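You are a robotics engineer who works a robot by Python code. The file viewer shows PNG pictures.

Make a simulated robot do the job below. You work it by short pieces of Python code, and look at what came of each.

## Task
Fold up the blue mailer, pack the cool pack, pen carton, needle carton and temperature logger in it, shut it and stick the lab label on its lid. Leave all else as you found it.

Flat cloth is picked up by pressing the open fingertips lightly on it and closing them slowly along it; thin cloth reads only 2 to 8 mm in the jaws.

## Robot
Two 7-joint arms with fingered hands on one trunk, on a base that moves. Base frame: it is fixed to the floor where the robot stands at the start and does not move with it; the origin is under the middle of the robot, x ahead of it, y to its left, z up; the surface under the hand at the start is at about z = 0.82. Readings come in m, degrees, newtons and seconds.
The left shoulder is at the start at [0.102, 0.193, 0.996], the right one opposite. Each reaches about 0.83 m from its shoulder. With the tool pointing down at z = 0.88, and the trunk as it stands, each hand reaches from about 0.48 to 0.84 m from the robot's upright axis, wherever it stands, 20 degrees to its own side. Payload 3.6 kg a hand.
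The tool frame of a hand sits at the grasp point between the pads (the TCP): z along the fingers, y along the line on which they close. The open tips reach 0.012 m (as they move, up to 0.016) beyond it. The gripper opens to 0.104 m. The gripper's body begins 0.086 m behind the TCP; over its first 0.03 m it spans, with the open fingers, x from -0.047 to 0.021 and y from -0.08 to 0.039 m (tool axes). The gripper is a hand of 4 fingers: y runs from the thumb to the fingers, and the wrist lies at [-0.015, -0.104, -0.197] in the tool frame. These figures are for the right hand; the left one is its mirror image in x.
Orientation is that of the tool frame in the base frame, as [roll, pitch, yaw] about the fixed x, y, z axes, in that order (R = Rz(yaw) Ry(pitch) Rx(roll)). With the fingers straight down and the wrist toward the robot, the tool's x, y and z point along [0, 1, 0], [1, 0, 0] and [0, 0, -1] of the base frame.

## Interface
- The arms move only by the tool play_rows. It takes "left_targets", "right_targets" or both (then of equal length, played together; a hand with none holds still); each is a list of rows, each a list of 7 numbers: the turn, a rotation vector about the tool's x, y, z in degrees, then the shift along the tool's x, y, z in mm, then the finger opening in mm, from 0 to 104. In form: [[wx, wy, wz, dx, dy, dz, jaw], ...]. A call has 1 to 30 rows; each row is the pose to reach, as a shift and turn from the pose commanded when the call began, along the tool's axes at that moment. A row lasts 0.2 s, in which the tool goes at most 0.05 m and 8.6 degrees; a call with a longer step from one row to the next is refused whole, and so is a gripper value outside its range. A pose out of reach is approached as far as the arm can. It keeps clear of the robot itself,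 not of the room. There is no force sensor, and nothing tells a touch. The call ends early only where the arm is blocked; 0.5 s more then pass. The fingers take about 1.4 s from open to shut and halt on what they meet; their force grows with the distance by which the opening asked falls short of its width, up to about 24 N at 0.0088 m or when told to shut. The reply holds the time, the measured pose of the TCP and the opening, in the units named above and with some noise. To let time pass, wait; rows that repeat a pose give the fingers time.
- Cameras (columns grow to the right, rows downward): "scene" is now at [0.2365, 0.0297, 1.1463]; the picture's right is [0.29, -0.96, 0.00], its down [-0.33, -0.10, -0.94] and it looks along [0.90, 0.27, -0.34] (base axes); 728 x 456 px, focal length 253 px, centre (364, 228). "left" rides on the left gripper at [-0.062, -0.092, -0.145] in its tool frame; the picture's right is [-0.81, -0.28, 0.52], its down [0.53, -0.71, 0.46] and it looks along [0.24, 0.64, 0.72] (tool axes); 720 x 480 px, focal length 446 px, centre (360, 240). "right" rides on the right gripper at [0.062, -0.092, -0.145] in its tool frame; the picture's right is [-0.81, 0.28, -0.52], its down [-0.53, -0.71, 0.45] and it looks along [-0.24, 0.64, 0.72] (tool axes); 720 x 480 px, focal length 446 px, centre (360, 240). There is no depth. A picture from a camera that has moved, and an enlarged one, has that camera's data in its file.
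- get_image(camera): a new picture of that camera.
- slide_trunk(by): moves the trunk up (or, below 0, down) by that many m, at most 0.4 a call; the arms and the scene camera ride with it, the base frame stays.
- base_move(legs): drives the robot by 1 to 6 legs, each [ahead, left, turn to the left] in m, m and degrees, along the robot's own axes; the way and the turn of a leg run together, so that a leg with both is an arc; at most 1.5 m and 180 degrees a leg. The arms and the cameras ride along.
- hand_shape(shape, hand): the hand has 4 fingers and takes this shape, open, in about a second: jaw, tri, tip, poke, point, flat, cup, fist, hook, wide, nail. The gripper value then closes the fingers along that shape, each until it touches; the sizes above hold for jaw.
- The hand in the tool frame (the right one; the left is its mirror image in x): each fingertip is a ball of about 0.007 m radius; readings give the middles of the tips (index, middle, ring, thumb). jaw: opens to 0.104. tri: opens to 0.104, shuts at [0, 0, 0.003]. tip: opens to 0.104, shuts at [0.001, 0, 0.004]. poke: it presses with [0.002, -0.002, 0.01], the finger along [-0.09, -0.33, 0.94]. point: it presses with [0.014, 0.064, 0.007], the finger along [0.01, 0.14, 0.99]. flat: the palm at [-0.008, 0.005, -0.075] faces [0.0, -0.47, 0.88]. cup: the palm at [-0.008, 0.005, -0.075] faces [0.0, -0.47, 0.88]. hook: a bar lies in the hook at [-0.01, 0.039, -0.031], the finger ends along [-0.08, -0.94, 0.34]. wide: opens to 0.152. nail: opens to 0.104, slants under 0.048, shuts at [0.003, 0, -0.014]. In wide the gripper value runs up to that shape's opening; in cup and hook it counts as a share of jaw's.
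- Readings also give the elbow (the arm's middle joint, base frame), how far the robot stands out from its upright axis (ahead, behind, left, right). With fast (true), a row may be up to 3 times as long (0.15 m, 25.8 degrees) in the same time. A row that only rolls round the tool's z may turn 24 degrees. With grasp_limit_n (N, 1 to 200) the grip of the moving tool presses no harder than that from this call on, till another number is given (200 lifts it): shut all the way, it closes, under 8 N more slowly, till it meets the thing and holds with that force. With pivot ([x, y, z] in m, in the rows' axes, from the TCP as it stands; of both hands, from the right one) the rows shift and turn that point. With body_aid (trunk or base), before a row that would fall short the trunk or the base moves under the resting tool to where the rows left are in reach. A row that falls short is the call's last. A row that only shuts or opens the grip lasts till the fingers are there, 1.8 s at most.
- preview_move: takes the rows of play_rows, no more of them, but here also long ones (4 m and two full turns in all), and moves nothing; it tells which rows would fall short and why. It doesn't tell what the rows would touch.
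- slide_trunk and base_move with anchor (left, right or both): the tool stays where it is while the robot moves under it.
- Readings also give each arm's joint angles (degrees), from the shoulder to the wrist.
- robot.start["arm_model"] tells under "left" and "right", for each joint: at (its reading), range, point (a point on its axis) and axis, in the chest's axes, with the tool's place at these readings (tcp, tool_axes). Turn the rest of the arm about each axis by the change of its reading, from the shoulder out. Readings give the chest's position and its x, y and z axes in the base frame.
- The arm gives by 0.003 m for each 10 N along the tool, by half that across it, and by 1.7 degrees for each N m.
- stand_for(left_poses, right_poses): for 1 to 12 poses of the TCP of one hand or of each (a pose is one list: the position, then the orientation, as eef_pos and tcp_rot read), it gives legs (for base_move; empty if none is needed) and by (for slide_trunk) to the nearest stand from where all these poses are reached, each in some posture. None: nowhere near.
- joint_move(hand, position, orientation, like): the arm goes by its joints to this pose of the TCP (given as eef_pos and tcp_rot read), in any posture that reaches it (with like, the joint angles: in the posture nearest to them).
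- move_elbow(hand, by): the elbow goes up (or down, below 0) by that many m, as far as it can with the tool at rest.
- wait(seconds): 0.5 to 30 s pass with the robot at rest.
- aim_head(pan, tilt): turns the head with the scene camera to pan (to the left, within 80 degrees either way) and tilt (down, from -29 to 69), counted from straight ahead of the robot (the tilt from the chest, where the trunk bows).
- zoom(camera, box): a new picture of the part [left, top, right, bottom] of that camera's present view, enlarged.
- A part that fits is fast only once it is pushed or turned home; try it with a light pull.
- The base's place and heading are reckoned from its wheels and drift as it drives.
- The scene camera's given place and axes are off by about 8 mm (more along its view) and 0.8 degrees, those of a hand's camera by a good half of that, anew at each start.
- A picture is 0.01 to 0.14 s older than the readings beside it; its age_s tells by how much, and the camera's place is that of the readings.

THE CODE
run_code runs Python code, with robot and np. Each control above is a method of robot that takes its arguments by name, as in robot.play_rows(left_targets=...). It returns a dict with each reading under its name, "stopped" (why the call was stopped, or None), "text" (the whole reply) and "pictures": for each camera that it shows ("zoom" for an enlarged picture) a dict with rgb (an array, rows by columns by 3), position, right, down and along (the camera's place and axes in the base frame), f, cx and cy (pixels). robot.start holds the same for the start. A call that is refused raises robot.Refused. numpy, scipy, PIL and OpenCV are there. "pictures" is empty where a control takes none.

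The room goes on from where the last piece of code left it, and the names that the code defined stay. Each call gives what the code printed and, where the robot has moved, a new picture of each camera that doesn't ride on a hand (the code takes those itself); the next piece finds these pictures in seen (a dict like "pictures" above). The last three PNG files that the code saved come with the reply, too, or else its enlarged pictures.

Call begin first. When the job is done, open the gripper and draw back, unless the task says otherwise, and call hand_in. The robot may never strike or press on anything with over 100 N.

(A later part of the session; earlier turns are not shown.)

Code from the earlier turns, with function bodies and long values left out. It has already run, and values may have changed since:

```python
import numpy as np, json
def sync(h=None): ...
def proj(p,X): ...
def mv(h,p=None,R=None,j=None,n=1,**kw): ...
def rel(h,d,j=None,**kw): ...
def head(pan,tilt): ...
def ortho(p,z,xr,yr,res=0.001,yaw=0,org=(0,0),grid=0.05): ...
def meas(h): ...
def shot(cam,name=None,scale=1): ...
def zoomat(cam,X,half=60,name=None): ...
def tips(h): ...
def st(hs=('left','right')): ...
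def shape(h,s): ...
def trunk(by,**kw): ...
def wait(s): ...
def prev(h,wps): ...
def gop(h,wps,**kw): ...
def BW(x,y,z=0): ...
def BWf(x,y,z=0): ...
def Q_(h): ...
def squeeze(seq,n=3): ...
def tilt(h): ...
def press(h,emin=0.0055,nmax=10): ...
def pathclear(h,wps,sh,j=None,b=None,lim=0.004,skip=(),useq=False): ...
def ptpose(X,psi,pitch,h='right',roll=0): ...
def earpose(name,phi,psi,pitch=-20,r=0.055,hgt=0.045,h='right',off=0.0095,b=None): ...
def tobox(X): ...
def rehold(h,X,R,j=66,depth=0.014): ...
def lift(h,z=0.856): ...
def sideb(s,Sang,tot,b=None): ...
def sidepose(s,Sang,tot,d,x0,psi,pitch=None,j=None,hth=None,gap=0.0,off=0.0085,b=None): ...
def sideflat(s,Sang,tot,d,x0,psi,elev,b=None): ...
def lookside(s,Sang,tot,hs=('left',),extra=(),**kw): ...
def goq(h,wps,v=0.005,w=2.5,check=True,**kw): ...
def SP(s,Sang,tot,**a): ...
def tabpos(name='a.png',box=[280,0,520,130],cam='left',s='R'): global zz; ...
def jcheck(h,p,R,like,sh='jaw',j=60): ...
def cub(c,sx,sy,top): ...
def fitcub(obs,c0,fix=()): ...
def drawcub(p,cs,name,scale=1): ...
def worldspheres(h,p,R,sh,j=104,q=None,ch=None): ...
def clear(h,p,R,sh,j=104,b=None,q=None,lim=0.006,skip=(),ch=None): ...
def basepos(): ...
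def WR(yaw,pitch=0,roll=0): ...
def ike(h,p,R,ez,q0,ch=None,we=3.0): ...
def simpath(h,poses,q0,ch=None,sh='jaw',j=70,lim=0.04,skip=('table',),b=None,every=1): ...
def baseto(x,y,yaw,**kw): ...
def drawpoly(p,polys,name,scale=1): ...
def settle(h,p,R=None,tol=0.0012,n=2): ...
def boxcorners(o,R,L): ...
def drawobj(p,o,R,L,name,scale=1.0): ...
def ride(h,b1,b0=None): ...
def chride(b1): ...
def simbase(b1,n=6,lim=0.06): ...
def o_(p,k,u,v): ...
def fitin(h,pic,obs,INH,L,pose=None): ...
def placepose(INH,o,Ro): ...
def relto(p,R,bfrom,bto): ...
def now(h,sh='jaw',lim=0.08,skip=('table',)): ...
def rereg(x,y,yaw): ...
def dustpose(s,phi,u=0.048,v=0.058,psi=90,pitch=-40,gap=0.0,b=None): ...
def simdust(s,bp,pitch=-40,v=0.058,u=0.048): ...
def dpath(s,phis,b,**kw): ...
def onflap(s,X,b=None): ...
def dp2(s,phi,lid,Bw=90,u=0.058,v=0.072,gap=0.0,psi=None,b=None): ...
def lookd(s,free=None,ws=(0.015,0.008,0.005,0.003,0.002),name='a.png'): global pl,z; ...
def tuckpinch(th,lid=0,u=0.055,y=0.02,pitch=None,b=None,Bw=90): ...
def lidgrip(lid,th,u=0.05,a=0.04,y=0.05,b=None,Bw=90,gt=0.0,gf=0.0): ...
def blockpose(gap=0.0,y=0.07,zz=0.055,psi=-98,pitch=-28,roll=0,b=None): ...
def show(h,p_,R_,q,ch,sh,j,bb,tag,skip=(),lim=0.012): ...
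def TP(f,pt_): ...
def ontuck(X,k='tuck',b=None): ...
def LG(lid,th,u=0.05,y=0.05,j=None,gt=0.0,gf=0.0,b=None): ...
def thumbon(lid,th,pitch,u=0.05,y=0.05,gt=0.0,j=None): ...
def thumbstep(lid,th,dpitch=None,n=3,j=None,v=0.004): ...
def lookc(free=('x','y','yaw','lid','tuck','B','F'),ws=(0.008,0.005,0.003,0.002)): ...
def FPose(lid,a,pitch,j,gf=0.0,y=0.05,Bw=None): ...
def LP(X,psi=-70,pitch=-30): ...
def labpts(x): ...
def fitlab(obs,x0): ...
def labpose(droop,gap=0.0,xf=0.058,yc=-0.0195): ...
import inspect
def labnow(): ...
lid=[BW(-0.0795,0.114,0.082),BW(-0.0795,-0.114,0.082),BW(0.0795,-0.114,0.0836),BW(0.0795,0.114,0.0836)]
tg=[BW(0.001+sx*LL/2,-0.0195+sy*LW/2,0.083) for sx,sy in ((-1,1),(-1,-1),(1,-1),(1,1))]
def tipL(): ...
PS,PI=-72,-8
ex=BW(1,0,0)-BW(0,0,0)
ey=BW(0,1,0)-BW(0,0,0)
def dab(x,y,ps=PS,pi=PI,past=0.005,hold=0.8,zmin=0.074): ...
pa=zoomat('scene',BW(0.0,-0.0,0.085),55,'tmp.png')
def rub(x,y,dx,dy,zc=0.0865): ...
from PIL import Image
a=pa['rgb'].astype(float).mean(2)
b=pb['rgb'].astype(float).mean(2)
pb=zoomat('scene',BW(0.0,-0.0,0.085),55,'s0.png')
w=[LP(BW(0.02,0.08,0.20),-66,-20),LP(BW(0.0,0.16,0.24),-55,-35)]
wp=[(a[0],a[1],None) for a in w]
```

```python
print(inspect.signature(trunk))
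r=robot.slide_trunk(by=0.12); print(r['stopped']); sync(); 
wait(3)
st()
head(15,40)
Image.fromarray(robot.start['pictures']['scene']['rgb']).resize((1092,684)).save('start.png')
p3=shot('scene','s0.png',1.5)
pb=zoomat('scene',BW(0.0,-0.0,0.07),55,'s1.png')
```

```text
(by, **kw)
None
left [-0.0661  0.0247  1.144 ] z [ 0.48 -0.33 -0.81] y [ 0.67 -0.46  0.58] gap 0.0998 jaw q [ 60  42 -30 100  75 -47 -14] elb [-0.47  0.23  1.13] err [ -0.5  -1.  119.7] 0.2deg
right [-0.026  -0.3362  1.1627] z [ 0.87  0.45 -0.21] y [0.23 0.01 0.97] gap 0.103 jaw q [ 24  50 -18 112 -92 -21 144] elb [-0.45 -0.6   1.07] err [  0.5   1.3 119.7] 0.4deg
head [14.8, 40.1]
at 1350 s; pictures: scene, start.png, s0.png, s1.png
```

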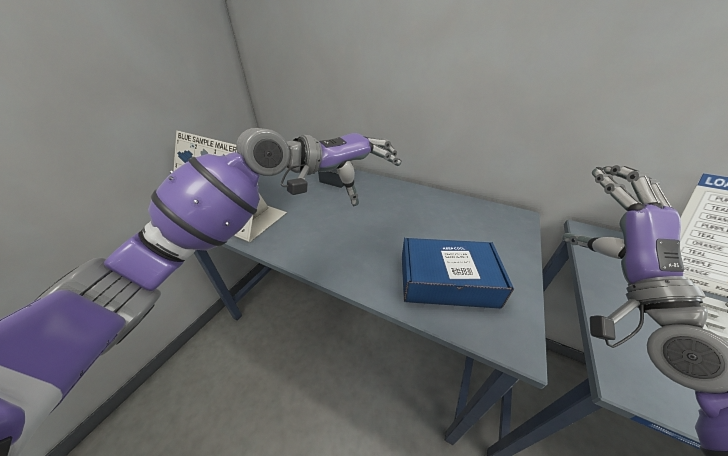

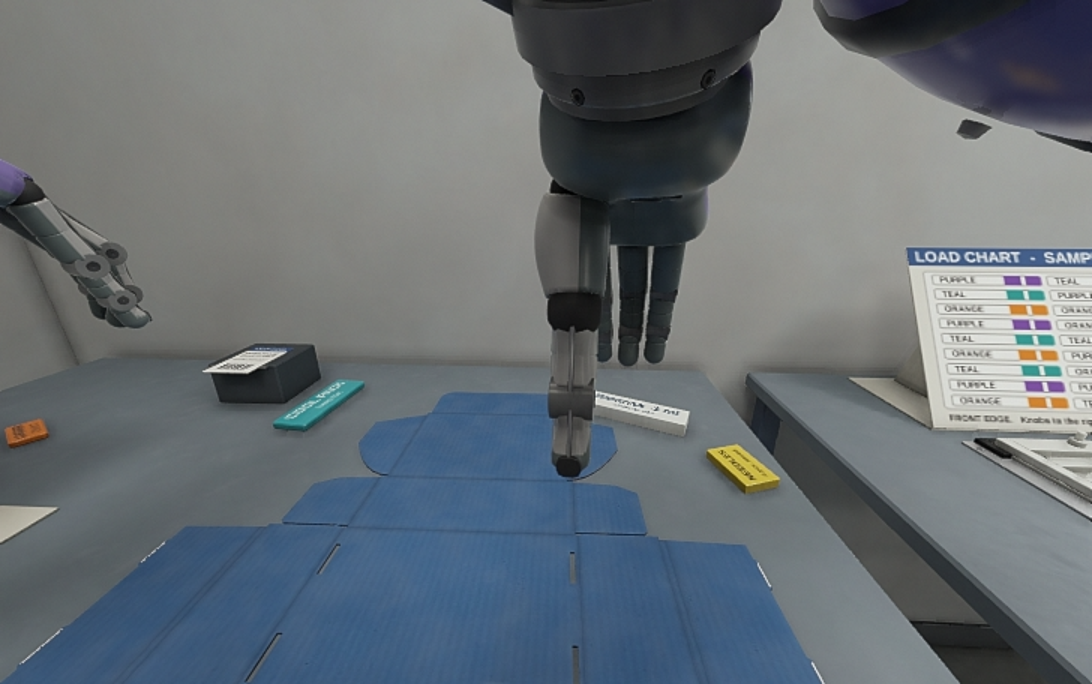

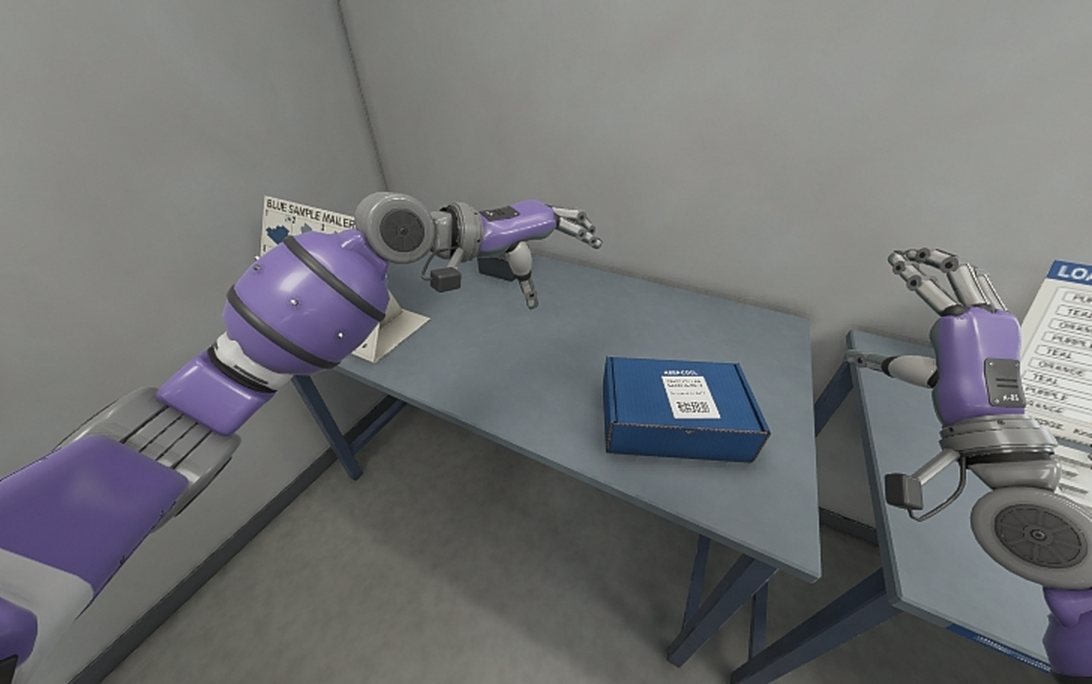

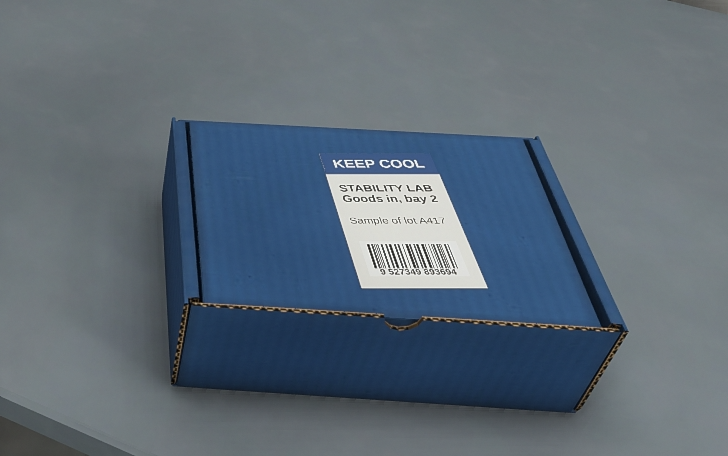

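```python
wait(10)
head(5,45)
pb=zoomat('scene',BW(0.0,-0.0,0.07),55,'tmp.png')
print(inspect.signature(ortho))
res=0.0004
xs=np.arange(0.11,-0.11,-res); ys=np.arange(0.145,-0.145,-res)
XX,YY=np.meshgrid(xs,ys,indexing='ij')
P=BW(0,0,0.083)+XX[...,None]*ex+YY[...,None]*ey
uv=np.array([proj(pb,q) for q in (P[0,0],P[0,-1],P[-1,-1],P[-1,0])],np.float32)[:,:2]
import cv2
H=cv2.getPerspectiveTransform(uv,np.float32([[0,0],[len(ys)-1,0],[len(ys)-1,len(xs)-1],[0,len(xs)-1]]))
Image.fromarray(cv2.warpPerspective(pb['rgb'],H,(len(ys),len(xs)))).save('top.png')
rel('left',np.array([0,0,0.0]))
pl=shot('left','l0.png',1.2)
mv('left',meas('left')[0]+np.array([0.0,-0.03,0.12]),v=0.03)
head(35,30)
p3=shot('scene','s0.png',1.5)
st()
```

```text
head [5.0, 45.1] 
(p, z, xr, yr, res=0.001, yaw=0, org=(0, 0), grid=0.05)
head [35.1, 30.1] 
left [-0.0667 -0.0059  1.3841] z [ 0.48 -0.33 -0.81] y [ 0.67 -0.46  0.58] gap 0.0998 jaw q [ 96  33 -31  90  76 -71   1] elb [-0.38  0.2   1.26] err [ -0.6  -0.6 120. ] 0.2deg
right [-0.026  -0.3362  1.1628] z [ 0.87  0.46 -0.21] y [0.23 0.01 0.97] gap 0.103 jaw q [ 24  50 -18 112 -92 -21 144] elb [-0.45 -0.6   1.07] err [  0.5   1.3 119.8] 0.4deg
at 1365 s; pictures: scene, top.png, l0.png, s0.png
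```

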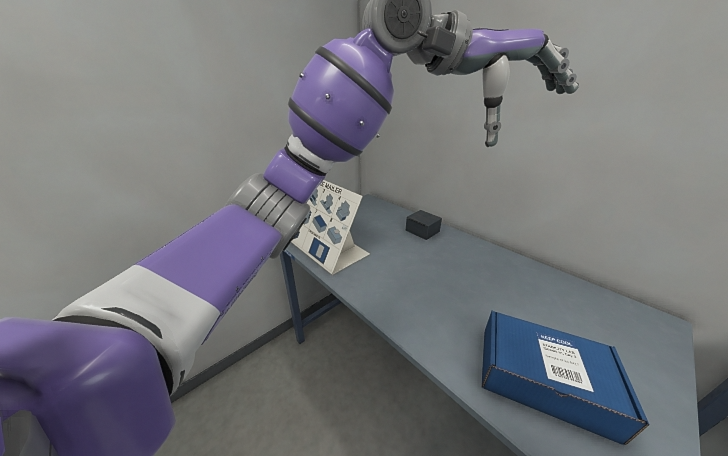

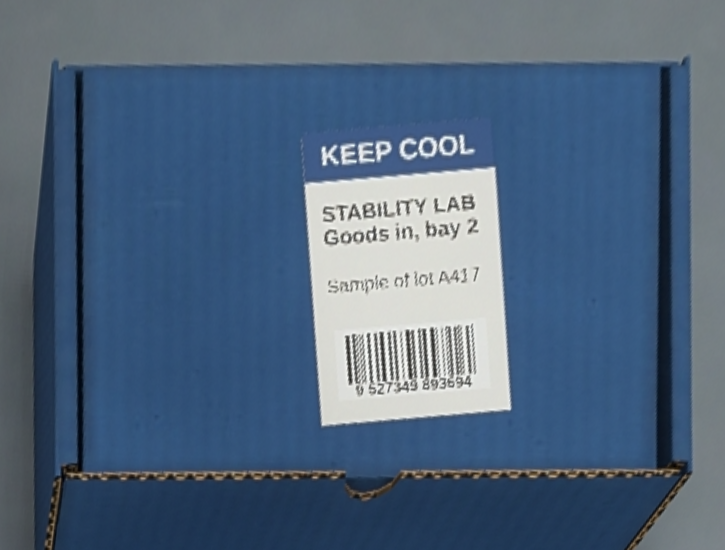

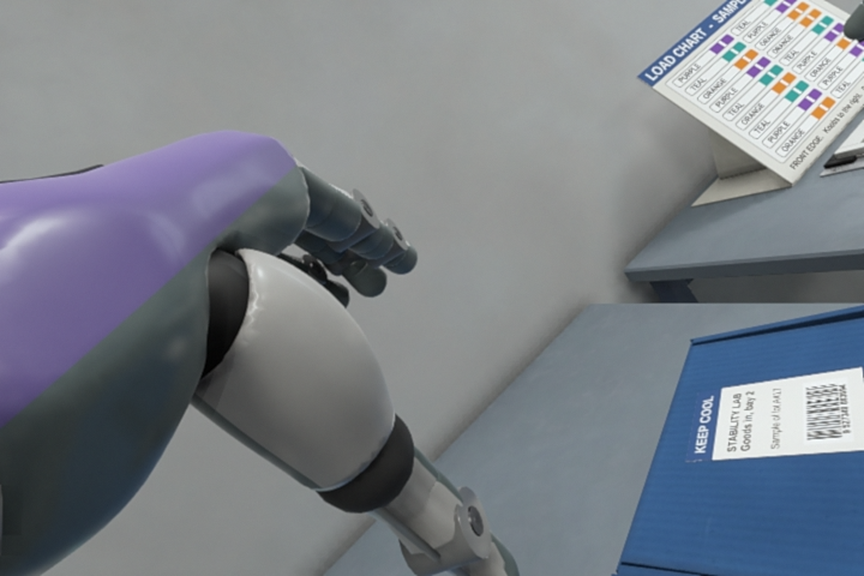

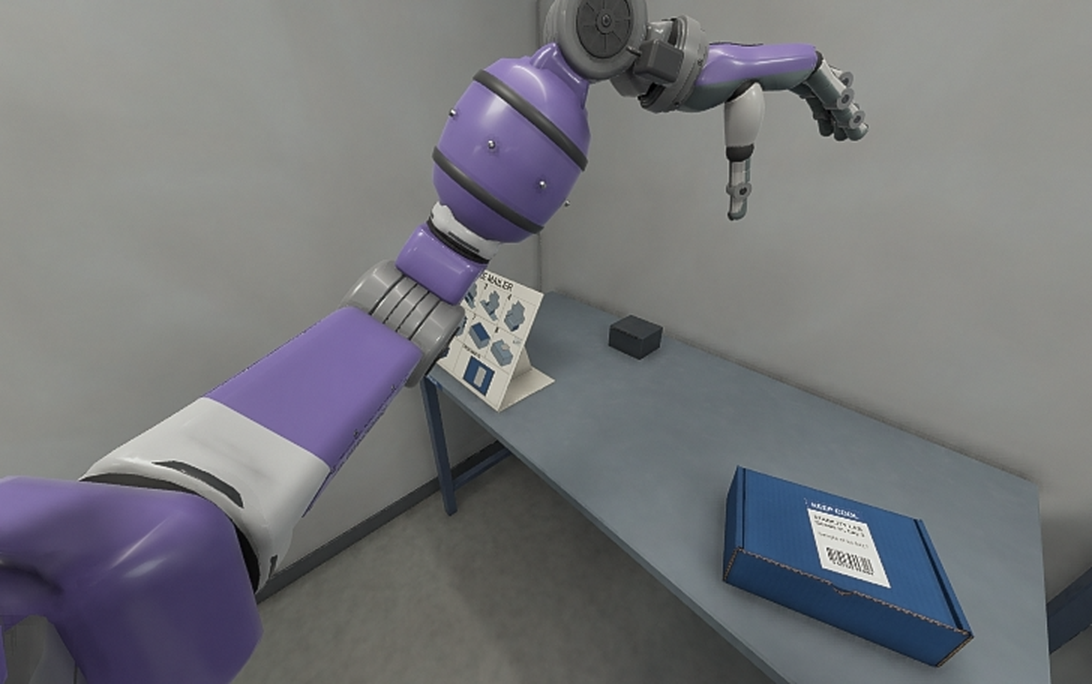

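Request:
hand_in()

```text
Handed in.
```

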